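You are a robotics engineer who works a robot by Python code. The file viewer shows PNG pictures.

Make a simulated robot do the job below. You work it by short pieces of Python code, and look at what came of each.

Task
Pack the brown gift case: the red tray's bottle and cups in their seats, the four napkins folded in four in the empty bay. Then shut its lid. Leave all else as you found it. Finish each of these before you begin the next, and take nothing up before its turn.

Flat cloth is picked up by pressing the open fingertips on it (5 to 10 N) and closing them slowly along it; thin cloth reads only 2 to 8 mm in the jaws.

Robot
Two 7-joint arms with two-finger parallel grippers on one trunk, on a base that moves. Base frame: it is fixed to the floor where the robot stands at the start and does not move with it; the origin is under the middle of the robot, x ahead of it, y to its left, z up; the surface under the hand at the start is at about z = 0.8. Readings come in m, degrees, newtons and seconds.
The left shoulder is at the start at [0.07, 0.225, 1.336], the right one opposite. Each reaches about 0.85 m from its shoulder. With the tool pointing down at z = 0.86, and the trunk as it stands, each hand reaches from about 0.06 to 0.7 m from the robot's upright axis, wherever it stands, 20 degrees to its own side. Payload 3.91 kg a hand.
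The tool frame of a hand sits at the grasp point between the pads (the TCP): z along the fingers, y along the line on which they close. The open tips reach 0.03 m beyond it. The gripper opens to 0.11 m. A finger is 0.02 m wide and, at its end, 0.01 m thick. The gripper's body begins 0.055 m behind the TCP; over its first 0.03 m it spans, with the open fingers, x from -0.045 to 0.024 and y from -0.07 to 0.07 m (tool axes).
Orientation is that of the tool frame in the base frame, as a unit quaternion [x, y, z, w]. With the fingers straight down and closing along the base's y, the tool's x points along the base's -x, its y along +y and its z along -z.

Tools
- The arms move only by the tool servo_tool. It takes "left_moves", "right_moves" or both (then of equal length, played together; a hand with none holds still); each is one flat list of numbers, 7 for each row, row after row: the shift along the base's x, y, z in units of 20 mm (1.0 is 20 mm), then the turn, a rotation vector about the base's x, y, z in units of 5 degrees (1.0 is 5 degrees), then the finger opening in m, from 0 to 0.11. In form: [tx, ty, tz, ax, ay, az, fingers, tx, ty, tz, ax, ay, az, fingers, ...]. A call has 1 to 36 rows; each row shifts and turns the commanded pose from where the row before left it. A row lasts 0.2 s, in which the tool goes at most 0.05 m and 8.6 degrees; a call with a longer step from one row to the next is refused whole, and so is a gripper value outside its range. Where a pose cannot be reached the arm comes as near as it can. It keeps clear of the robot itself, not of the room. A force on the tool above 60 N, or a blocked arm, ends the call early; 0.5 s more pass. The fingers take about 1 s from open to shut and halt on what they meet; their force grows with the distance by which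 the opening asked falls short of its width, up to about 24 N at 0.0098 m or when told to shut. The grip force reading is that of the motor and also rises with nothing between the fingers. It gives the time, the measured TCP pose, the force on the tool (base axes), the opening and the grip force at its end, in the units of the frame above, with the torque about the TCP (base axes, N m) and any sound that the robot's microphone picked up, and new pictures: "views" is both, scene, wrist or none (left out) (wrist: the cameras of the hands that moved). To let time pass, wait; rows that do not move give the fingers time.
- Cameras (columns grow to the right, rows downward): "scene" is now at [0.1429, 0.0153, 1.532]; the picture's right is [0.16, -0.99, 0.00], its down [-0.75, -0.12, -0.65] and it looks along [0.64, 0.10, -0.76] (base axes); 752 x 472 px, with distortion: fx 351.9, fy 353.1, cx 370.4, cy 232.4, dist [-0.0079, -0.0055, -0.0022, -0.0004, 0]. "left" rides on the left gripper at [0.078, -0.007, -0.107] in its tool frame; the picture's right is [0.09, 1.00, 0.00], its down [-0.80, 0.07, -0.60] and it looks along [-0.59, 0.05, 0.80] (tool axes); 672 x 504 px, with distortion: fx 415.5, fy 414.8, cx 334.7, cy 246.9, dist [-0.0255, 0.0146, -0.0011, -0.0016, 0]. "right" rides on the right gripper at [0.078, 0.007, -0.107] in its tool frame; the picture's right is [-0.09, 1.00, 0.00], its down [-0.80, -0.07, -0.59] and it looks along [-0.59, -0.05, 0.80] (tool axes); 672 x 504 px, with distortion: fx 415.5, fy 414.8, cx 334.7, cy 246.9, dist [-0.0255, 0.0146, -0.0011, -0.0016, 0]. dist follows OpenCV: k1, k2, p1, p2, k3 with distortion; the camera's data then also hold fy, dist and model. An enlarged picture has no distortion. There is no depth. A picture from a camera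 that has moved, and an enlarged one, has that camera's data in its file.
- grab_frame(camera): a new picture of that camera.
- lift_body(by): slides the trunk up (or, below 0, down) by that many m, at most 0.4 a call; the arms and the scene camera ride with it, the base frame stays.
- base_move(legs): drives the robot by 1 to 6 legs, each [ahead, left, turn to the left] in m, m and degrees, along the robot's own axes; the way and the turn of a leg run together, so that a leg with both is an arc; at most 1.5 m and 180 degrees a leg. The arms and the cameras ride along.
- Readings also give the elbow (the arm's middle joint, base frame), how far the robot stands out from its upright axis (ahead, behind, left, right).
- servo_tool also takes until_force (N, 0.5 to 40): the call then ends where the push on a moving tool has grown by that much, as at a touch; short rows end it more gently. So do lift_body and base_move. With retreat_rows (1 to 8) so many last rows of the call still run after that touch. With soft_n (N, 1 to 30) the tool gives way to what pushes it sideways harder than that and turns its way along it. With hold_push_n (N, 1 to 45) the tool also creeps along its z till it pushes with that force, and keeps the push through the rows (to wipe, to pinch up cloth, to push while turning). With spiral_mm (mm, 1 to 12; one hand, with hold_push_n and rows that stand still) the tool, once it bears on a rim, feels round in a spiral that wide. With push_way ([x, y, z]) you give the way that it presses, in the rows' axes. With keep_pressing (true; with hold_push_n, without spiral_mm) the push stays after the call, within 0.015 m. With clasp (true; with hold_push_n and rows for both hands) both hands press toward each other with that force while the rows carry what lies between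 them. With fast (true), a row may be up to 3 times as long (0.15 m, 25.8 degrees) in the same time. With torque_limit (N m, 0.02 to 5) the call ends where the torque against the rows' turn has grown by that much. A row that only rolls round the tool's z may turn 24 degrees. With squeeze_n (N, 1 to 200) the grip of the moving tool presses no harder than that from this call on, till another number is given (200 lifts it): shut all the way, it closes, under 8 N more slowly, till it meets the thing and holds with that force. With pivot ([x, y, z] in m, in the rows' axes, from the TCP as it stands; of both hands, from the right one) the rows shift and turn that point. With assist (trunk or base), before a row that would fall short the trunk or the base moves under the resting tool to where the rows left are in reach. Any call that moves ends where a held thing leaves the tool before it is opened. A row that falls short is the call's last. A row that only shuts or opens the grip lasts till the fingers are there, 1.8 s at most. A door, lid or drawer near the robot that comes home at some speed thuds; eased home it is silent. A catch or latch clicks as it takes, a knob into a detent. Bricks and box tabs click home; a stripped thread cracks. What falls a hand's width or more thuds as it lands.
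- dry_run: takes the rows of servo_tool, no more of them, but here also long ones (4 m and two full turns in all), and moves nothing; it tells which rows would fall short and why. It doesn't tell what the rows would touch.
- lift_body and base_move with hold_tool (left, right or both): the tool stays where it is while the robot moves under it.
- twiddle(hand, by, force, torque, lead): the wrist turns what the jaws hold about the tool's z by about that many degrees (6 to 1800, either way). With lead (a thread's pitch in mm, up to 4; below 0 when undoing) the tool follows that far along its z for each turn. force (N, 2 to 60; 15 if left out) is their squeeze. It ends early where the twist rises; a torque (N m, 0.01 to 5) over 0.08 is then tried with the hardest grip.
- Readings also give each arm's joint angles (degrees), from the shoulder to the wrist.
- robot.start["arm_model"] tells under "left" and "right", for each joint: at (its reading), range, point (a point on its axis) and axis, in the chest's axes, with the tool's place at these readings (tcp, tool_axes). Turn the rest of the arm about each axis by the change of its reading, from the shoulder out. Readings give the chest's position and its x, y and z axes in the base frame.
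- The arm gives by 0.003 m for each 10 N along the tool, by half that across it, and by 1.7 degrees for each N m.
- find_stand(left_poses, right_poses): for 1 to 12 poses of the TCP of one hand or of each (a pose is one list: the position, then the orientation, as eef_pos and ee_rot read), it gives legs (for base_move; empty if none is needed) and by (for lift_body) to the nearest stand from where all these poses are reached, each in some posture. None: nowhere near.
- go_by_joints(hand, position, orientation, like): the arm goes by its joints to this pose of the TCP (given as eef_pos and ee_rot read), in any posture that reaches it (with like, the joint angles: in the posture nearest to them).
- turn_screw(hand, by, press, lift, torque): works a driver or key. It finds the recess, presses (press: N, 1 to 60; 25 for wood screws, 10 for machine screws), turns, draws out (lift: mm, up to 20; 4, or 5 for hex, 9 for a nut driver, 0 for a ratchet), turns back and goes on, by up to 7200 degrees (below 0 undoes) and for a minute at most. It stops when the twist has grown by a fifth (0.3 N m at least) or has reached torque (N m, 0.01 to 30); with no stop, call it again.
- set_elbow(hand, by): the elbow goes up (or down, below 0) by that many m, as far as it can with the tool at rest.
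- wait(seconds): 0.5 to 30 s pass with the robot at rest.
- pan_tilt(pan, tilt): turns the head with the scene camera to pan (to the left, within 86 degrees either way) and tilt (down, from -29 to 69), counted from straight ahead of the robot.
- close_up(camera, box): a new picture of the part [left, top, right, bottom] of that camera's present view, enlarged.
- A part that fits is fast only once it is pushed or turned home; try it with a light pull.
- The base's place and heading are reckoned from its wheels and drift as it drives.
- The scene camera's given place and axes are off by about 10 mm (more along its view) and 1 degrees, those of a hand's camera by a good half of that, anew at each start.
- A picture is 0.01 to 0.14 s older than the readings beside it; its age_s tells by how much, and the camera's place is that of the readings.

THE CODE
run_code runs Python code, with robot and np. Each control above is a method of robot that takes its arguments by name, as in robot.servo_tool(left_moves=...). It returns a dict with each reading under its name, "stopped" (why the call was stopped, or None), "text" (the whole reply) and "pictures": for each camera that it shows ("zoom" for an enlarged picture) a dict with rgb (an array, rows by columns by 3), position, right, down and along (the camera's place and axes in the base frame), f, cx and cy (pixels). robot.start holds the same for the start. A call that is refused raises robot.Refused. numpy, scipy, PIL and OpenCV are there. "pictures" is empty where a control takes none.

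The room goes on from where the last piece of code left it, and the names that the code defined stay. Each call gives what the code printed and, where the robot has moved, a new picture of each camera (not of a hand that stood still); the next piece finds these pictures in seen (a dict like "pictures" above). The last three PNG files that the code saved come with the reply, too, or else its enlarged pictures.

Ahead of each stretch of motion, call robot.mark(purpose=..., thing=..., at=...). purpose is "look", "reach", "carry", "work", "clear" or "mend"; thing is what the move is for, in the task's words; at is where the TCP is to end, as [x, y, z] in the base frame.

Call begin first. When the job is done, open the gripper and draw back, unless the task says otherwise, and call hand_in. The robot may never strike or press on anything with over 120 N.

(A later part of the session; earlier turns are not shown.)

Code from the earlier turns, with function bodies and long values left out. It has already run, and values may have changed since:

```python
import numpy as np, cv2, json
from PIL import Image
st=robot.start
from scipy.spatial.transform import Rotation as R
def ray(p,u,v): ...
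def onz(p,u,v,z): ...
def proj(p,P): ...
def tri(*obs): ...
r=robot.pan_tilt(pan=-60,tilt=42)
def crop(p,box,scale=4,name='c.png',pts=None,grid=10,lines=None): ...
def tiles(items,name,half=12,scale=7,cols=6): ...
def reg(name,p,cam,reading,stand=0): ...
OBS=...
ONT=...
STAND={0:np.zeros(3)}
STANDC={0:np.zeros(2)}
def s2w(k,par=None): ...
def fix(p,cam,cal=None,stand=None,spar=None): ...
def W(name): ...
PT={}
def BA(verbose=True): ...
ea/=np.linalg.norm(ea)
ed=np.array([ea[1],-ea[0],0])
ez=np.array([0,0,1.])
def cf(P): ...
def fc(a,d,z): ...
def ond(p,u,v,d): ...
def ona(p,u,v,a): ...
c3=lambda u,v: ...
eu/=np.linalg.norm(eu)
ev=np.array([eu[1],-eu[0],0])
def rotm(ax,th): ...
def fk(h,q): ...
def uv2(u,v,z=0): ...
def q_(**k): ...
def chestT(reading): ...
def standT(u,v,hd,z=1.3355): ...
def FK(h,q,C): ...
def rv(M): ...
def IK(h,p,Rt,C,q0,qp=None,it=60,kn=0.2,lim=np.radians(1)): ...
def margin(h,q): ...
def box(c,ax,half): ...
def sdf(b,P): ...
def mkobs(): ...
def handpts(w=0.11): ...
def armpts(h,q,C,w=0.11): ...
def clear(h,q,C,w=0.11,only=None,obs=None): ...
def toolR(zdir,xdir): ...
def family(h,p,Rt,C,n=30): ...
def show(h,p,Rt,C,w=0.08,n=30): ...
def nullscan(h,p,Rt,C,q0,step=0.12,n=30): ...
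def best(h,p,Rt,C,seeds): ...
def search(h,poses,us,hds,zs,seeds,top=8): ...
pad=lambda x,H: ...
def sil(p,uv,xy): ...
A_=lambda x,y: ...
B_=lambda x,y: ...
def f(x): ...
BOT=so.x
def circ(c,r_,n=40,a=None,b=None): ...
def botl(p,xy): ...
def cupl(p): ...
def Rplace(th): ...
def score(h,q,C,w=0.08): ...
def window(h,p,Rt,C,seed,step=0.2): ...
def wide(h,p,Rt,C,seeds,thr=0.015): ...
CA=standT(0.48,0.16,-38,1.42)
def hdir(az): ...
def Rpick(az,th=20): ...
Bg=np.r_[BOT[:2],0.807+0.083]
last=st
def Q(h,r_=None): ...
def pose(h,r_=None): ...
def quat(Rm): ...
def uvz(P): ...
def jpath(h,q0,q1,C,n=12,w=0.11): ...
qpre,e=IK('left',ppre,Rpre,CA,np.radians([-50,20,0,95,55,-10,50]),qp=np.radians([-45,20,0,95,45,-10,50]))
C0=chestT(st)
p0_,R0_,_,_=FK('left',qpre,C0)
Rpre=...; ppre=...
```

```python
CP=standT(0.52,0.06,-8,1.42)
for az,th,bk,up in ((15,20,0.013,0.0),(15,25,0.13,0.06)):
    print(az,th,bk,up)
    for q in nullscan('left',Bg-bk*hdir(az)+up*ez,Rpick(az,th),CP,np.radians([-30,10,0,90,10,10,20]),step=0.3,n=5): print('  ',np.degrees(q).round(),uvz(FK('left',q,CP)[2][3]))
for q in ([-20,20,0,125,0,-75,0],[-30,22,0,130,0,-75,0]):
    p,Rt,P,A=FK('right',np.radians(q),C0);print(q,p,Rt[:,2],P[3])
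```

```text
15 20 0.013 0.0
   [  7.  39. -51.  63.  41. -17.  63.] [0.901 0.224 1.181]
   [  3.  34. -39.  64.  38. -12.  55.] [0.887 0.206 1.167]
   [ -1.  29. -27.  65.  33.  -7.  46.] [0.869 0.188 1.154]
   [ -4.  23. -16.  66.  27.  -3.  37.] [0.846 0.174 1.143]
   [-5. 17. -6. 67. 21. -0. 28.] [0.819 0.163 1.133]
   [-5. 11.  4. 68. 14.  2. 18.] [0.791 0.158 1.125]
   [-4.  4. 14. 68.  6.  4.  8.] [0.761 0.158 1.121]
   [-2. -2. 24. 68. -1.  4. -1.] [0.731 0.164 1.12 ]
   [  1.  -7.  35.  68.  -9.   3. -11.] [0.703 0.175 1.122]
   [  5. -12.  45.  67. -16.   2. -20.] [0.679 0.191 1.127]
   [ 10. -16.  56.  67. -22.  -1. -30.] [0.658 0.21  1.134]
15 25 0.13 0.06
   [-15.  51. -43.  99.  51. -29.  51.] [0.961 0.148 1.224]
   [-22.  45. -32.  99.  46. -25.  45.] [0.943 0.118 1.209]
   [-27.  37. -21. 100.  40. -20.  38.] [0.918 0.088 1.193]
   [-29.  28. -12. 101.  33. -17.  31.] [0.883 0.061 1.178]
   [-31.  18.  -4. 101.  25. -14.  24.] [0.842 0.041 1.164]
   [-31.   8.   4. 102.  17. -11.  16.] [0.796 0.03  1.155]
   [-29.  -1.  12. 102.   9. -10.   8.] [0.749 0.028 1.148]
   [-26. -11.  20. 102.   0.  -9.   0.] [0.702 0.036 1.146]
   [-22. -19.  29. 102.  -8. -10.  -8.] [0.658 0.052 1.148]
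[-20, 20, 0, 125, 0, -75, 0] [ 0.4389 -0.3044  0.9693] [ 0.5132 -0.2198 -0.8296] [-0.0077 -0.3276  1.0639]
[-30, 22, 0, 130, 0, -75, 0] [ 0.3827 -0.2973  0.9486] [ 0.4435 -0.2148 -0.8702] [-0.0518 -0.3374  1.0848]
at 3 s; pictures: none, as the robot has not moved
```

```python
qL,e=IK('left',Bg-0.13*hdir(15)+0.06*ez,Rpick(15,25),CP,np.radians([-29,28,-12,101,33,-17,31]));print(np.degrees(qL).round(),e)
qR=np.radians([-25,22,0,128,0,-75,0])
jpath('right',Q('right'),qR,C0)
jpath('left',Q('left'),qL,C0)
```

```text
[-29.  28. -12. 101.  33. -17.  31.] 1.6860270604102528e-08
0.0 [0.052 0.506 1.271] elb [-0.208  0.352  1.557] [(0.019, 'shelf', 'hand')]
0.09 [0.126 0.465 1.198] elb [-0.186  0.398  1.506] [(0.055, 'shelf', 'hand')]
0.18 [0.195 0.404 1.153] elb [-0.171  0.431  1.444] [(0.071, 'lid', 'hand')]
0.27 [0.256 0.342 1.144] elb [-0.162  0.448  1.374] [(0.084, 'shelf', 'upper')]
0.36 [0.303 0.302 1.166] elb [-0.162  0.449  1.302] [(0.09, 'shelf', 'upper')]
0.45 [0.331 0.3   1.203] elb [-0.169  0.433  1.232] [(0.127, 'tab', 'hand')]
0.55 [0.333 0.34  1.23 ] elb [-0.184  0.401  1.169] [(0.101, 'tab', 'hand')]
0.64 [0.303 0.41  1.226] elb [-0.205  0.355  1.116] [(0.053, 'tab', 'hand')]
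0.73 [0.239 0.482 1.183] elb [-0.231  0.298  1.078] [(0.018, 'lid', 'hand')]
0.82 [0.14  0.531 1.11 ] elb [-0.261  0.234  1.058] [(0.009, 'lid', 'hand')]
0.91 [0.015 0.537 1.028] elb [-0.292  0.167  1.057] [(0.088, 'lid', 'hand')]
1.0 [-0.123  0.497  0.963] elb [-0.323  0.102  1.075] [(0.11, 'table', 'hand')]
0.0 [0.512 0.332 1.271] elb [0.441 0.038 1.546] [(0.143, 'lid', 'hand')]
0.09 [0.553 0.331 1.231] elb [0.475 0.007 1.514] [(0.119, 'lid', 'hand')]
0.18 [0.584 0.329 1.187] elb [ 0.501 -0.026  1.475] [(0.108, 'lid', 'hand')]
0.27 [0.605 0.328 1.142] elb [ 0.517 -0.058  1.432] [(0.113, 'lid', 'hand')]
0.36 [0.617 0.326 1.098] elb [ 0.524 -0.088  1.384] [(0.126, 'lid', 'hand')]
0.45 [0.622 0.322 1.057] elb [ 0.52  -0.115  1.335] [(0.136, 'lid', 'hand')]
0.55 [0.62  0.318 1.019] elb [ 0.507 -0.139  1.285] [(0.143, 'lid', 'hand')]
0.64 [0.612 0.31  0.984] elb [ 0.484 -0.159  1.237] [(0.143, 'table', 'hand')]
0.73 [0.599 0.299 0.951] elb [ 0.452 -0.173  1.193] [(0.103, 'table', 'hand')]
0.82 [0.578 0.285 0.92 ] elb [ 0.412 -0.181  1.153] [(0.074, 'table', 'hand')]
0.91 [0.55  0.269 0.891] elb [ 0.367 -0.183  1.119] [(0.057, 'table', 'hand')]
1.0 [0.512 0.251 0.863] elb [ 0.317 -0.179  1.093] [(0.039, 'table', 'hand')]
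at 3 s; pictures: none, as the robot has not moved
```

```python
from scipy.spatial.transform import Slerp
from scipy.interpolate import PchipInterpolator
CUR=[0]; GRIP={'left':0.11,'right':0.11}
def w2b(p,Rm=None):
    Rz,t=s2w(CUR[0]);pb=Rz.T@(np.array(p)-t);return pb if Rm is None else (pb,Rz.T@Rm)
def b2w(p,Rm=None):
    Rz,t=s2w(CUR[0]);pw=Rz@np.array(p)+t;return pw if Rm is None else (pw,Rz@Rm)
def wpose(h): return b2w(*pose(h))
def wC(): return b2w(*chestT(last))
def path(h,wps,v=0.03,w=6.0,n=None,start=None,ease=True):
    """wps: list of (p,R,grip) in world; smooth path through them; returns list of (p,R,g)"""
    p0,R0=start[:2] if start else wpose(h);g0=start[2] if start else GRIP[h]
    P=[p0];RR=[R0];G=[g0]
    for p,Rm,g in wps: P.append(np.array(p,float));RR.append(RR[-1] if Rm is None else Rm);G.append(G[-1] if g is None else g)
    T=[0]
    for i in range(1,len(P)): T.append(T[-1]+max(np.linalg.norm(P[i]-P[i-1])/v,np.degrees(np.linalg.norm(rv(RR[i]@RR[i-1].T)))/w,0.3))
    T=np.array(T);sp=PchipInterpolator(T,np.array(P)) if len(P)>2 else (lambda t:P[0]+(P[1]-P[0])*t/T[1]);sl_=Slerp(T,R.from_matrix(np.array(RR)))
    N=n or int(np.ceil(T[-1]))+(2 if ease and T[-1]>2 else 0)
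    wt=np.ones(N)
    if ease and N>=4: wt[0]=wt[-1]=0.4;wt[1]=wt[-2]=0.8 if N>5 else 1
    ts=np.minimum(np.cumsum(wt)/wt.sum()*T[-1],T[-1])
    return [(np.array(sp(t)),sl_(t).as_matrix(),float(np.interp(t,T,G))) for t in ts]
def rows(h,pts):
    p,Rm=pose(h);out=[]
    for pw,Rw,g in pts:
        p2,R2=w2b(pw,Rw);out+=list((p2-p)/0.02)+list(np.degrees(rv(R2@Rm.T))/5)+[float(np.clip(g,0,0.11))];p,Rm=p2,R2
    return [float(x) for x in out]
def sim(h,pts,q=None,C=None,every=1,obs=None,quiet=False):
    C=C or wC();q=Q(h) if q is None else q;worst=(9,)
    for i,(p,Rm,g) in enumerate(pts):
        q,e=IK(h,p,Rm,C,q,it=15);ca=clear(h,q,C,g,'arm',obs)[0];ch=clear(h,q,C,g,'hand',obs)[0];worst=min(worst,ca,ch)
        if not quiet and (i%every==0 or i==len(pts)-1): print(i,uvz(p),np.degrees(q).round().astype(int),'e%.3f'%e,'elb',uvz(FK(h,q,C)[2][3]),ca,ch)
    return q,worst
def rep(hs=('left','right')):
    print('t',last['time'],'stopped',last['stopped'],'chest z',last['chest position'][2])
    for h in hs:
        p,Rm=wpose(h);print(h,'uvz',uvz(p),'case',cf(p),'F',last[h+'_wrist_force'],'T',last[h+'_wrist_torque'],'w',last[h+'_width'],'gf',last[h+'_grip_force'],'\n   q',last[h+'_joint angles'],'elb',uvz(b2w(last[h+'_elbow'])),clear(h,Q(h),wC(),last[h+'_width'],'arm')[:2])
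    for ln in last['text'].split('\n'):
        k=ln.split(':')[0]
        if not any(k.startswith(x) for x in ('time','left_eef','left_ee_','left_wrist_force','left_wrist_t','left_width','left_grip','left_joint','left_elbow','right_eef','right_ee_','right_wrist_force','right_wrist_t','right_width','right_grip','right_joint','right_elbow','trunk travel','robot x','stands out','chest','head pan')) or 'mean' in ln: print('  >>',ln)
def run(left=None,right=None,show_=True,**kw):
    global last
    a={}
    if left and right:
        n=max(len(left),len(right));left=left+[left[-1]]*(n-len(left));right=right+[right[-1]]*(n-len(right))
    if left: a['left_moves']=rows('left',left)
    if right: a['right_moves']=rows('right',right)
    last=robot.servo_tool(**a,**kw)
    for h,pp in (('left',left),('right',right)):
        if pp:
            GRIP[h]=pp[-1][2]
    if show_:
        rep([h for h,pp in (('left',left),('right',right)) if pp])
        for h,pp in (('left',left),('right',right)):
            if pp: p,Rm=wpose(h);print('   err mm',((p-pp[-1][0])*1000).round(1),'deg',np.degrees(rv(Rm@pp[-1][1].T)).round(1))
    return last
def mark(purpose,thing,p): robot.mark(purpose=purpose,thing=thing,at=[round(float(x),4) for x in w2b(p)])
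def dry(left=None,right=None):
    a={}
    if left: a['left_moves']=rows('left',left)
    if right: a['right_moves']=rows('right',right)
    return robot.dry_run(**a)['text']
last=r
tg=np.array([0.40,-0.30,1.03]);Rtg=toolR([0.5,0,-0.866],[-1,0,0])
pts=path('right',[(tg,Rtg,0.11)],v=0.035)
sim('right',pts,every=3);print(dry(right=pts))
mark('clear','right hand, away from the wall shelf before driving',tg)
run(right=pts)
last=robot.lift_body(by=0.085);rep()
```

```text
0 [0.048 0.509 1.259] [ 143   24 -130   98  -71   44  154] e0.000 elb [-0.215  0.356  1.553] (0.034, 'shelf', 'wrist') (0.016, 'shelf', 'hand')
3 [-0.006  0.501  1.188] [ 143   40 -134  118  -64   22  160] e0.000 elb [-0.289  0.362  1.52 ] (0.068, 'shelf', 'flange') (0.056, 'shelf', 'hand')
6 [-0.063  0.493  1.111] [ 143   55 -145  131  -58   -3  156] e0.000 elb [-0.356  0.356  1.469] (0.116, 'shelf', 'wrist') (0.131, 'shelf', 'hand')
9 [-0.117  0.485  1.04 ] [ 129   84 -146  136  -54  -30  131] e0.000 elb [-0.439  0.304  1.35 ] (0.148, 'shelf', 'fore') (0.204, 'lid', 'hand')
10 [-0.124  0.484  1.03 ] [ 127   89 -146  135  -51  -32  125] e0.000 elb [-0.449  0.287  1.333] (0.157, 'shelf', 'fore') (0.197, 'table', 'hand')
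every row is in reach
t 6.0 stopped None chest z 1.3346
right uvz [-0.126  0.482  1.03 ] case [-0.218  -0.2068  1.0304] F [-0.9, 0.1, -0.8] T [-0.09, -0.19, -0.02] w 0.1099 gf 0.2 
   q [107.4, 90.5, -125.8, 136.7, -52.1, -33.2, 124.7] elb [-0.452  0.28   1.328] [(0.163, 'shelf', 'fore'), (0.273, 'lid', 'flange')]
  >> right joints allow a turn about the tool's z of: [40.0, -290.0]
   err mm [-2.1 -0.4  0.4] deg [ 0.1 -0.1 -0.2]
t 7.6 stopped None chest z 1.4203
left uvz [0.513 0.337 1.353] case [ 0.4362 -0.174   1.3534] F [-0.3, -0.2, 0.0] T [0.17, -0.03, -0.06] w 0.1099 gf 0.0 
   q [-28.7, 144.5, 27.7, 88.4, -75.8, 46.0, 121.7] elb [0.441 0.04  1.631] [(0.208, 'shelf', 'wrist'), (0.328, 'lid', 'flange')]
right uvz [-0.125  0.483  1.116] case [-0.2178 -0.2067  1.1155] F [-1.0, -1.2, 0.3] T [-0.11, -0.08, 0.03] w 0.1099 gf 0.0 
   q [115.4, 91.1, -133.8, 136.7, -51.8, -33.0, 123.6] elb [-0.453  0.278  1.412] [(0.145, 'shelf', 'fore'), (0.286, 'lid', 'flange')]
at 8 s; pictures: scene, right, left
```

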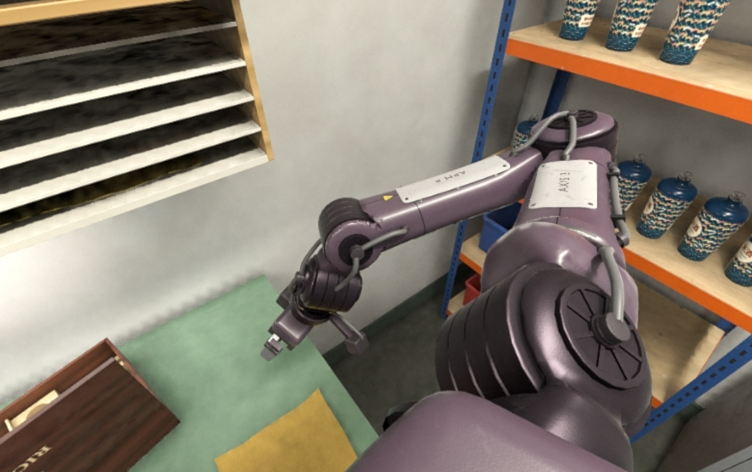

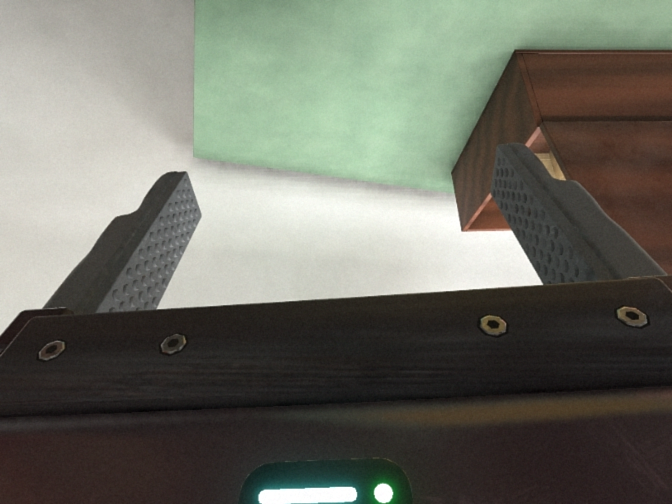

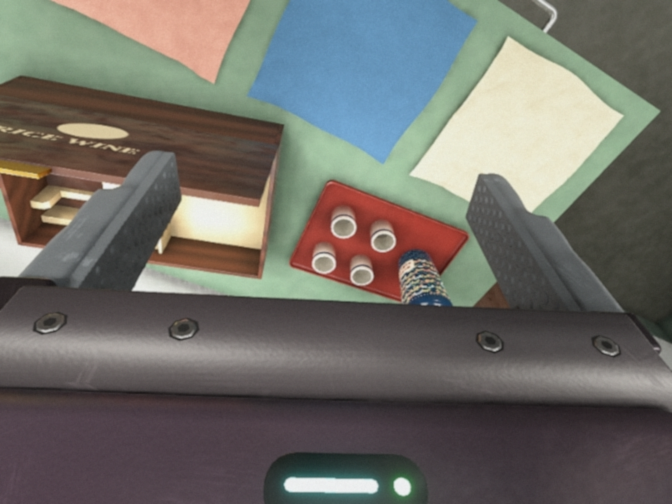

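```python
def snap(name,cam,box=None):
    r_=robot.grab_frame(camera=cam) if box is None else robot.close_up(camera=cam,box=[int(round(b)) for b in box])
    p=r_['pictures'][cam if box is None else 'zoom'];reg(name,p,cam,last,CUR[0]);return W(name)
for c in ('scene','left','right'): reg(c[0]+'3',seen[c],c,last)
a=snap('zsh3','scene',[150,60,310,180]);b=snap('zl3a','left',[0,60,300,290]);c=snap('zl3b','left',[280,160,480,310]);d=snap('zr3','right',[430,30,672,240])
def mosaic(ims,name,cols=2):
    ims=[i['rgb'] if isinstance(i,dict) else i for i in ims];H=max(i.shape[0] for i in ims);Wd=max(i.shape[1] for i in ims)
    ims=[np.pad(i,((0,H-i.shape[0]),(0,Wd-i.shape[1]),(0,0))) for i in ims]
    while len(ims)%cols: ims.append(np.zeros_like(ims[0]))
    Image.fromarray(np.vstack([np.hstack(ims[i:i+cols]) for i in range(0,len(ims),cols)])).save(name);print('cell',Wd,H)
mosaic([b,c,d,a],'a.png')
```

```text
cell 752 506
at 8 s; pictures: a.png
```

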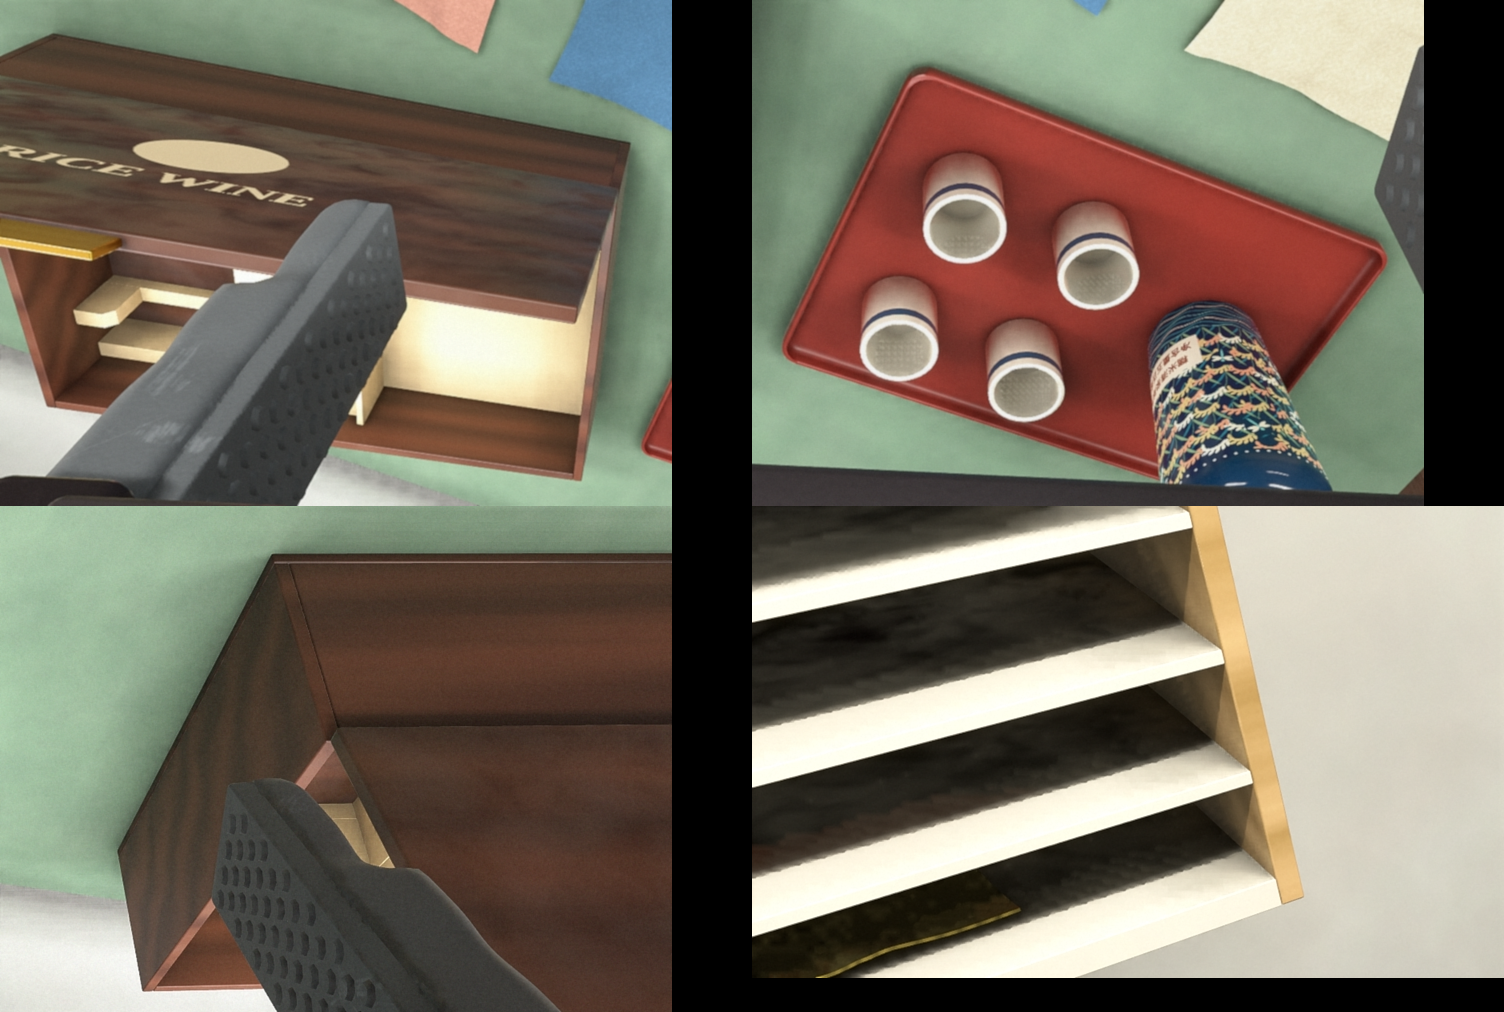

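```python
def add(n,ont=None,**k):
    OBS.setdefault(n,{}).update(k)
    if ont is not None: ONT[n]=ont
OBS.pop('lid_rb');OBS.pop('oval');OBS.pop('lid_lb')
add('shelf',zsh2=(572,386),zsh3=(551,391))
add('case_nr',zr3=(273,48),zl3a=(55,34));add('case_nl',zl3a=(630,143))
add('case_frb',(0,0.001),zr3=(118,346))
add('case_frt',zr3=(143,485),zl3a=(48,406),zs1=(638,155));add('case_flt',zl3a=(581,479),zs1=(245,86))
add('pink_fl',zl3a=(478,52));add('blue_fr',zl3a=(551,79));add('cream_fr',zl3b=(432,50));add('blue_fl',zl3b=(346,15))
add('cupA',zl3b=(346,277),zl1=(356,310),zb=(360,297));add('cupB',zl3b=(212,229),zl1=(234,269));add('cupC',zl3b=(147,348),zl1=(174,376))
add('crad_n',zr1=c3(143,709),zl3a=(108,314));add('crad_f',zr1=c3(141,748),zl3a=(106,327))
add('lid_lt',zl3a=(577,307))
T=BA()
for n in ('case_nr','case_nl','case_frb','case_frt','case_flt','crad_n','crad_f','lid_lt','lid_rt'): print(n,cf(PT[n]))
print('shelf',uvz(PT['shelf']),[PT[n] for n in('cupA','cupB','cupC')])
```

```text
scene [-6.2 -0.7 -7.2] [-0.25 -0.92  0.33] sd [1.1 0.8 0.6] [0.08 0.09 0.04]
left [0.8 4.3 0.1] [0.11 0.38 0.86] sd [0.3 0.4 0.6] [0.09 0.09 0.08]
right [-1.4  3.6  3.7] [-0.33 -0.58  0.17] sd [0.3 0.4 0.6] [0.11 0.09 0.1 ]
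table 0.8033 0.0012 cost 29.0 stands {0: array([0., 0., 0.])}
big [('lid_lt', 'zs1', array([-1.,  2.]))]
case_nr [ 0.0004 -0.0005  0.8028]
case_nl [ 0.3969 -0.0007  0.8039]
case_frb [0.0012 0.243  0.8033]
case_frt [0.0003 0.2415 0.9092]
case_flt [0.3965 0.2441 0.9056]
crad_n [0.0269 0.1867 0.8587]
crad_f [0.0267 0.195  0.8642]
lid_lt [ 0.398  -0.0566  1.1446]
lid_rt [-0.0004 -0.0594  1.1481]
shelf [-0.199  0.607  1.347] [array([0.8706, 0.4731, 0.8408]), array([0.8479, 0.397 , 0.8361]), array([0.911 , 0.3657, 0.863 ])]
at 8 s; pictures: none, as the robot has not moved
```

```python
def mkobs():
    la=np.radians(13);lu=np.cos(la)*ez-np.sin(la)*ed;ln=np.cos(la)*ed+np.sin(la)*ez
    o={'lid':box(fc(0.199,-0.003,0.905)+0.124*lu+0.004*ln,[ea,ln,lu],[0.2,0.005,0.125]),
    'tab':box(fc(0.199,-0.003,0.905)+0.26*lu+0.004*ln,[ea,ln,lu],[0.035,0.005,0.015]),
    'shelf':box(uv2(0.43,0.77,1.345+0.3),[eu,ev,ez],[0.635,0.165,0.3]),
    'wall':box(uv2(0.4,1.02,1.2),[eu,ev,ez],[2,0.1,1.2]),
    'table':box(uv2(0.43,0.566,0.783),[eu,ev,ez],[0.625,0.347,0.02]),
    'wr':box(fc(0.004,0.122,0.855),[ea,ed,ez],[0.004,0.122,0.052]),'wl':box(fc(0.393,0.122,0.855),[ea,ed,ez],[0.004,0.122,0.052]),
    'wn':box(fc(0.199,0.004,0.855),[ea,ed,ez],[0.199,0.004,0.052]),'wf':box(fc(0.199,0.239,0.855),[ea,ed,ez],[0.199,0.004,0.052])}
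    return o
box=lambda c,ax,half:(np.array(c,float),np.array(ax,float),np.array(half,float))
OB=mkobs()
def armpts(h,q,C,w=0.11):
    p,Rt,P,A=FK(h,q,C);pts=[];rad=[];lab=[]
    for a,b,r_,n,l_ in ((P[1],P[3],0.052,10,'upper'),(P[3],P[4],0.043,10,'fore'),(P[4],P[5],0.045,3,'wrist'),(P[5],p-0.14*Rt[:,2],0.042,2,'flange')):
        for t in np.linspace(0,1,n): pts.append(a+(b-a)*t);rad.append(r_);lab.append(l_)
    hp,hr=handpts(w)
    return np.vstack([pts,hp@Rt.T+p]),np.r_[rad,hr],lab+['hand']*len(hr)
TH0=np.arctan2(ev[1],ev[0])
def basew():
    x,y,t=last['robot x, y, heading'];p,Rm=b2w([x,y,0],rotm([0,0,1],np.radians(t)));return p,np.arctan2(Rm[1,0],Rm[0,0])
def leg_to(u,v,hd):
    p,t=basew();th=TH0+np.radians(hd)-t;d=rotm([0,0,1],-t-th/2)@(uv2(u,v)-p)/np.sinc(th/2/np.pi)
    return [float(d[0]),float(d[1]),float(np.degrees(th))]
def sweep(leg,qs=None,n=7):
    p,t=basew();Cn=wC()
    for s_ in np.linspace(0,1,n):
        th=np.radians(leg[2])*s_;pp=p+rotm([0,0,1],t+th/2)@np.array([leg[0],leg[1],0])*s_*np.sinc(th/2/np.pi);Rz=rotm([0,0,1],th)
        C=(pp+Rz@(Cn[0]-p),Rz@Cn[1]);print(uvz(pp)[:2],round(np.degrees(t+th-TH0)),[(h[0],clear(h,(qs or {}).get(h,Q(h)),C,last[h+'_width'])[0]) for h in('left','right')])
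def drive(leg,**k):
    global last
    last=robot.base_move(legs=[leg],**k);old=CUR[0];CUR[0]=max(STAND)+1
    x,y,t=last['robot x, y, heading'];STANDC[CUR[0]]=np.array([x,y]);Rz,tt=s2w(old)
    STAND[CUR[0]]=np.r_[(Rz@[x,y,0]+tt)[:2]-[x,y],STAND[old][2]]
    p,t=basew();print('stand',CUR[0],uvz(p)[:2],round(np.degrees(t-TH0),1),last['stopped'])
def joints(h,q,C=None):
    global last
    p,Rm,_,_=FK(h,q,chestT(last));last=robot.go_by_joints(hand=h,position=p.tolist(),orientation=quat(Rm),like=np.degrees(q).tolist())
leg=leg_to(0.52,0.06,-8);print(leg);sweep(leg,{'left':qL})
mark('reach','bottle',FK('left',qL,wC())[0])
joints('left',qL);rep(['left'])
```

```text
[0.12926256542022174, 0.5143676232922221, -30.36117570444105]
[-0.    -0.003] 22 [('l', (0.11, 'table', 'hand')), ('r', (0.16, 'shelf', 'hand'))]
[ 0.088 -0.012] 17 [('l', (0.099, 'table', 'hand')), ('r', (0.18, 'lid', 'hand'))]
[ 0.176 -0.013] 12 [('l', (0.091, 'table', 'hand')), ('r', (0.155, 'lid', 'hand'))]
[ 0.264 -0.006] 7 [('l', (0.091, 'table', 'hand')), ('r', (0.14, 'lid', 'hand'))]
[0.351 0.008] 2 [('l', (0.091, 'table', 'hand')), ('r', (0.13, 'lid', 'hand'))]
[0.437 0.03 ] -3 [('l', (0.091, 'table', 'hand')), ('r', (0.116, 'lid', 'hand'))]
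[0.52 0.06] -8 [('l', (0.091, 'table', 'hand')), ('r', (0.099, 'lid', 'hand'))]
t 12.7 stopped None chest z 1.4205
left uvz [0.511 0.251 0.949] case [ 0.4574 -0.2578  0.9487] F [-1.5, -1.7, -1.8] T [0.37, -0.52, 0.1] w 0.1099 gf 0.1 
   q [-30.0, 27.7, -12.1, 101.2, 33.1, -16.2, 31.1] elb [ 0.316 -0.181  1.179] [(0.174, 'table', 'flange'), (0.292, 'lid', 'flange')]
at 13 s; pictures: scene, left
```

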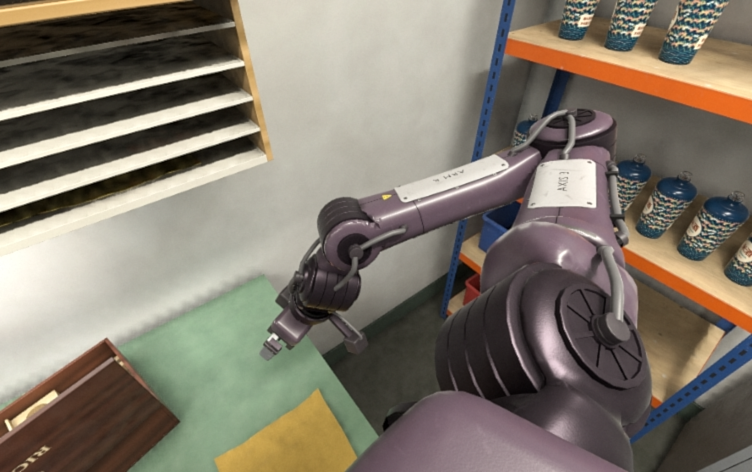

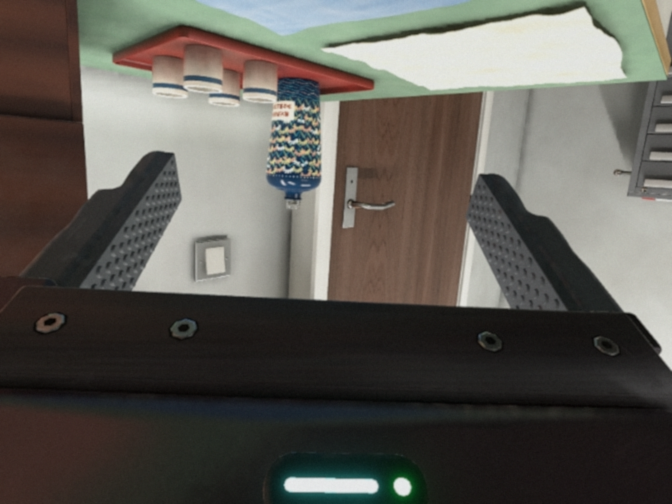

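```python
reg('l4',seen['left'],'left',last)
zl4=snap('zl4','left',[100,15,380,225])
mark('reach','bottle',Bg-0.13*hdir(15)+0.06*ez)
last=robot.pan_tilt(pan=12,tilt=50)
drive(leg_to(0.52,0.06,-8));rep()
```

```text
stand 1 [0.526 0.061] -7.9 None
t 17.6 stopped None chest z 1.4205
left uvz [0.845 0.536 0.948] case [0.702  0.1073 0.9477] F [-1.9, -1.5, -1.3] T [0.11, -0.47, 0.16] w 0.1099 gf 0.1 
   q [-30.1, 27.7, -12.1, 101.2, 33.1, -16.2, 31.0] elb [0.892 0.064 1.179] [(0.163, 'table', 'flange'), (0.263, 'lid', 'wrist')]
right uvz [0.179 0.414 1.116] case [ 0.0938 -0.1899  1.1163] F [0.7, 0.8, 0.0] T [-0.17, 0.09, -0.22] w 0.1099 gf 0.1 
   q [115.3, 90.8, -133.8, 136.5, -51.7, -32.8, 123.7] elb [-0.003  0.073  1.413] [(0.166, 'tab', 'flange'), (0.177, 'lid', 'flange')]
at 18 s; pictures: scene, right, left, 082_zoom.png
```

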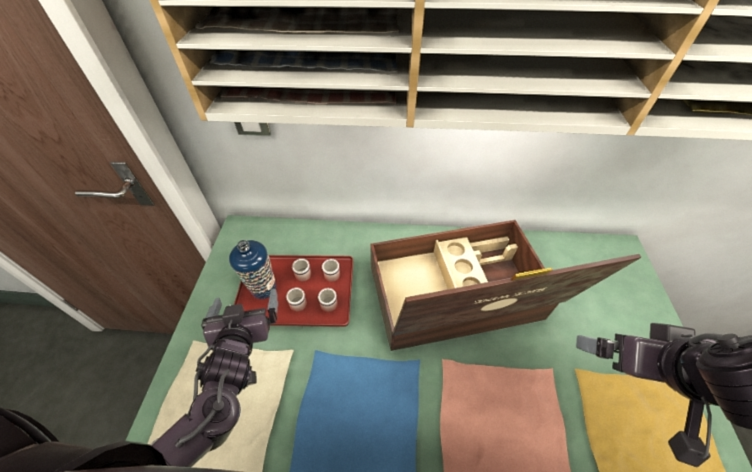

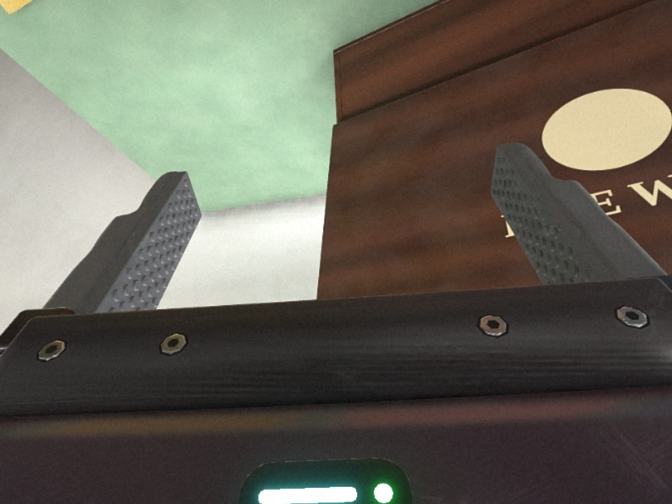

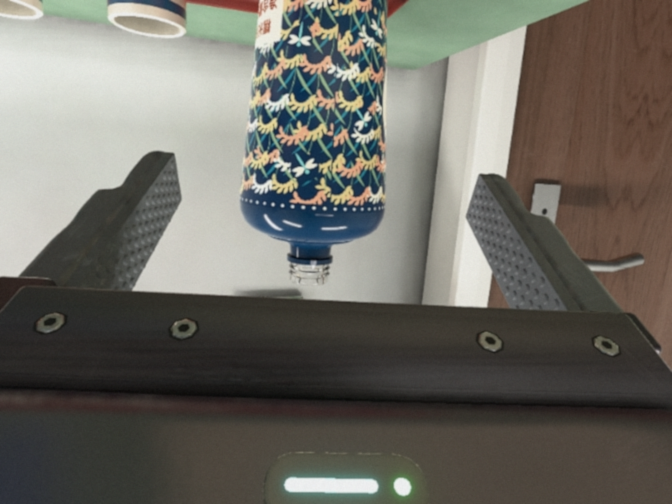

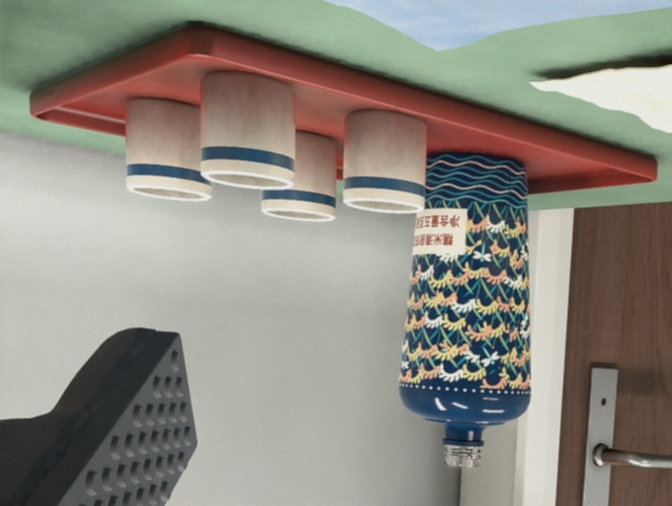

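```python
for c in ('scene','left','right'): reg(c[0]+'5',seen[c],c,last,CUR[0])
a=snap('zs5a','scene',[360,205,570,357]);b=snap('zs5b','scene',[215,225,375,335]);c=snap('zs5c','scene',[425,222,535,292]);d=snap('zs5d','scene',[270,325,600,400])
mosaic([a,b,c,d],'a.png')
zl5=snap('zl5','left',[90,0,490,300])
def pred(k,names): return {n:proj(W(k),PT[n])[0].round(1).tolist() for n in names}
print(pred('zs5a',['case_nl','case_nr','case_flt','case_frt']),pred('zs5d',['cream_fr','blue_fl','blue_fr','pink_fl','pink_fr','yel_fl']))
```

```text
cell 752 472
{'case_nl': [148.9, 448.1], 'case_nr': [628.0, 351.8], 'case_flt': [85.1, 118.3], 'case_frt': [532.1, 44.3]} {'cream_fr': [57.5, 203.6], 'blue_fl': [105.6, 204.3], 'blue_fr': [342.8, 225.8], 'pink_fl': [393.0, 224.5], 'pink_fr': [642.8, 246.0], 'yel_fl': [693.7, 246.4]}
at 18 s; pictures: a.png
```

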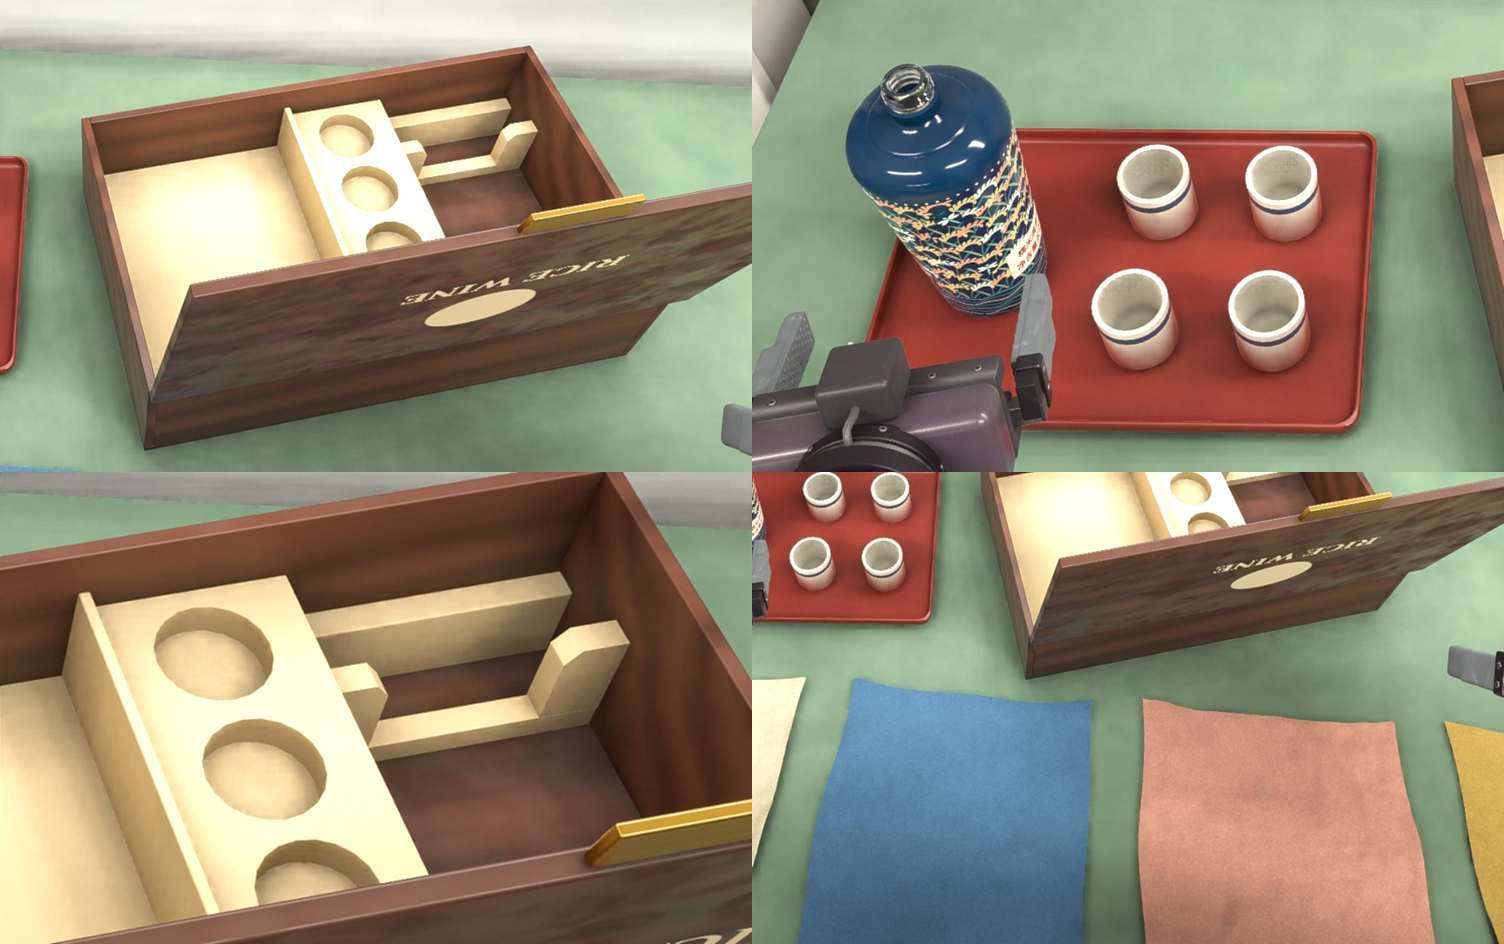

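```python
for n,uv in dict(case_nl=(146,449),case_nr=(626,355),case_flt=(82,120),case_frt=(529,46)).items(): add(n,zs5a=uv)
for n,uv in dict(cream_fr=(54,206),blue_fl=(103,207),blue_fr=(340,229),pink_fl=(391,227),pink_fr=(642,250),yel_fl=(693,250)).items(): add(n,zs5d=uv)
add('cupA',zs5b=(378,301),zl4=(383,205));add('cupB',zs5b=(515,303),zl4=(247,180));add('cupC',zs5b=(529,175),zl4=(169,193));add('cupD',zs5b=(402,173),zl4=(298,212),zl3b=(273,390))
add('bot_top',zs5b=(155,78),zl4=(463,464),zb=A_(171,112))
add('seat4',zs5c=(213,182),zr1=c3(728,816));add('blk_fr',zs5c=(286,104),zr1=c3(541,907));add('blk_fl',zs5c=(97,135),zr1=c3(862,915))
add('notch_r',zs5c=(540,243),zr1=c3(153,609));add('notch_l',zs5c=(370,275),zr1=c3(433,618));add('ch_r',zs5c=(565,189),zr1=c3(163,693));add('ch_l',zs5c=(387,222),zr1=c3(455,698))
add('case_nr',r5=(334,50))
OBS.pop('crad_n');OBS.pop('crad_f')
T=BA()
for n in ('case_nr','case_nl','case_frt','case_flt','seat4','blk_fr','blk_fl','notch_r','notch_l','ch_r','ch_l'): print(n,cf(PT[n]))
for n in ('cupA','cupB','cupC','cupD','bot_top'): print(n,PT[n])
c=W('zs5c');zt=PT['seat4'][2]
print('seats',[cf(onz(c,*uv,zt)) for uv in ((213,182),(265,297),(153,172),(273,193),(203,287),(327,307))])
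print('seat floor',cf(ond(c,213,158,cf(PT['seat4'])[1]+0.0235)))
print('stop',cf(ona(c,560,100,0.008)),cf(ona(c,571,121,0.008)),cf(ona(c,545,170,0.008)),'floor',cf(ona(c,588,252,0.008)),'cradle top',cf(ona(c,629,169,0.008)),cf(ona(c,616,149,0.008)))
a=W('zs5a');print('bay',cf(ond(a,107,175,0.235)),cf(ond(a,277,146,0.235)),'divider',cf(ond(c,79,122,0.235)),cf(ond(c,89,120,0.235)))
crop(c,(0,60,752,440),2,'a.png',grid=20)
```

```text
scene [-4.3 -0.6 -7.2] [-0.23 -1.11  0.28] sd [0.9 0.8 0.6] [0.07 0.08 0.03]
left [ 0.5  4.4 -0.7] [0.15 0.51 0.75] sd [0.3 0.4 0.6] [0.08 0.07 0.06]
right [-1.7  3.6  2.9] [-0.39 -0.46  0.12] sd [0.3 0.4 0.6] [0.1  0.08 0.09]
table 0.8045 0.0012 cost 48.0 stands {0: array([0., 0., 0.]), 1: array([-0.71, -4.15,  0.15])}
big [('lid_lt', 'zs1', array([-1.1,  2. ])), ('bot_top', 'zl4', array([-2.2, -0.1]))]
case_nr [ 0.0014 -0.0004  0.8031]
case_nl [ 0.3975 -0.0016  0.8053]
case_frt [0.0018 0.2421 0.9093]
case_flt [0.3978 0.2431 0.9064]
seat4 [0.1763 0.204  0.8761]
blk_fr [0.1346 0.2352 0.8768]
blk_fl [0.2156 0.2311 0.882 ]
notch_r [0.0335 0.1831 0.8216]
notch_l [0.1075 0.1826 0.8225]
ch_r [0.0329 0.1842 0.8571]
ch_l [0.1075 0.1844 0.8557]
cupA [0.8634 0.4723 0.8496]
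cupB [0.8371 0.3971 0.8504]
cupC [0.9214 0.3682 0.8506]
cupD [0.9485 0.4433 0.8486]
bot_top [0.9399 0.5523 0.9989]
seats [array([0.1763, 0.2039, 0.8761]), array([0.1756, 0.1485, 0.8761]), array([0.1977, 0.2133, 0.8761]), array([0.1553, 0.1941, 0.8761]), array([0.1969, 0.1574, 0.8761]), array([0.1545, 0.1396, 0.8761])]
seat floor [0.1647 0.2275 0.8583]
stop [0.008  0.2358 0.8464] [0.008  0.2249 0.8458] [0.008  0.2267 0.8099] floor [0.008  0.1841 0.8084] cradle top [0.008  0.1846 0.8648] [0.008  0.1956 0.864 ]
bay [0.3781 0.235  0.8322] [0.2225 0.235  0.8328] divider [0.2225 0.235  0.8872] [0.2184 0.235  0.8874]
at 18 s; pictures: a.png
```

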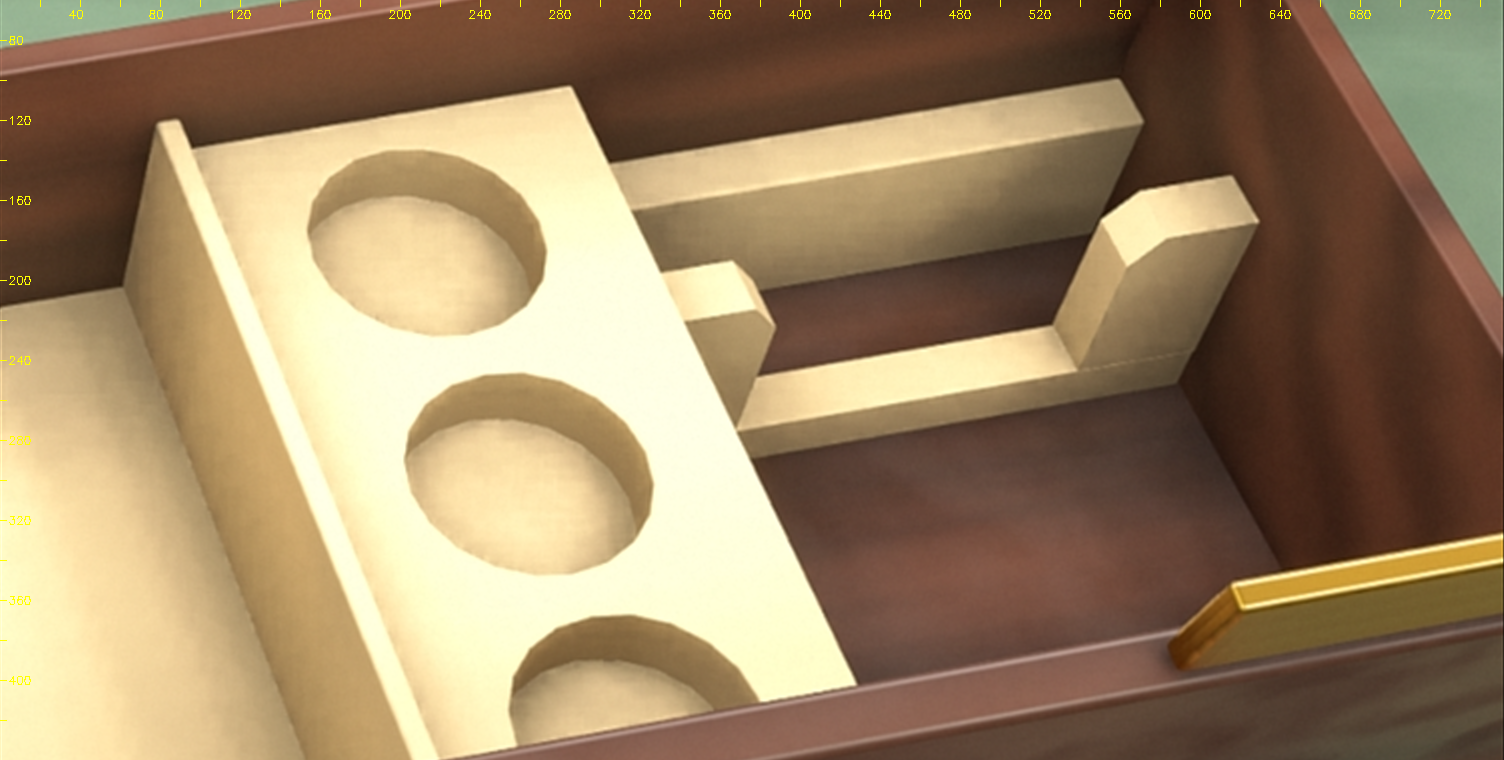

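```python
zr3=W('zr3');zr1=W('zr1')
a=crop(zr3,(280,215,420,385),5,None,grid=10);b=crop(zr1,(40,110,140,250),6,None,grid=10)
mosaic([a,b],'a.png')
zl4=W('zl4');zl5=W('zl5');zs5b=W('zs5b')
BOT[:2]=PT['bot_top'][:2]
for nm,p,uvs in (('zl4',zl4,[(528,165),(530,300),(531,392),(400,385),(409,270),(463,467),(463,445)]),):
    print(nm,[np.round(sil(p,uv,BOT[:2]),4) for uv in uvs])
def botl(p,xy): return [proj(p,circ([*xy,z_],r_)) for z_,r_ in ((0.808,0.032),(0.88,0.038),(0.955,0.043),(0.999,0.012))]
mosaic([crop(zl4,(330,90,600,490),2.2,None,grid=20,lines=botl(zl4,BOT[:2])),crop(zl5,(200,0,560,500),1.8,None,grid=20,lines=botl(zl5,BOT[:2]))],'b.png')
```

```text
cell 700 850
zl4 [array([-0.034 ,  0.8048]), array([-0.0404,  0.8884]), array([-0.0447,  0.9478]), array([0.0421, 0.9489]), array([0.0389, 0.8753]), array([-0.0019,  1.0009]), array([-0.0012,  0.986 ])]
cell 648 900
at 18 s; pictures: a.png, b.png
```

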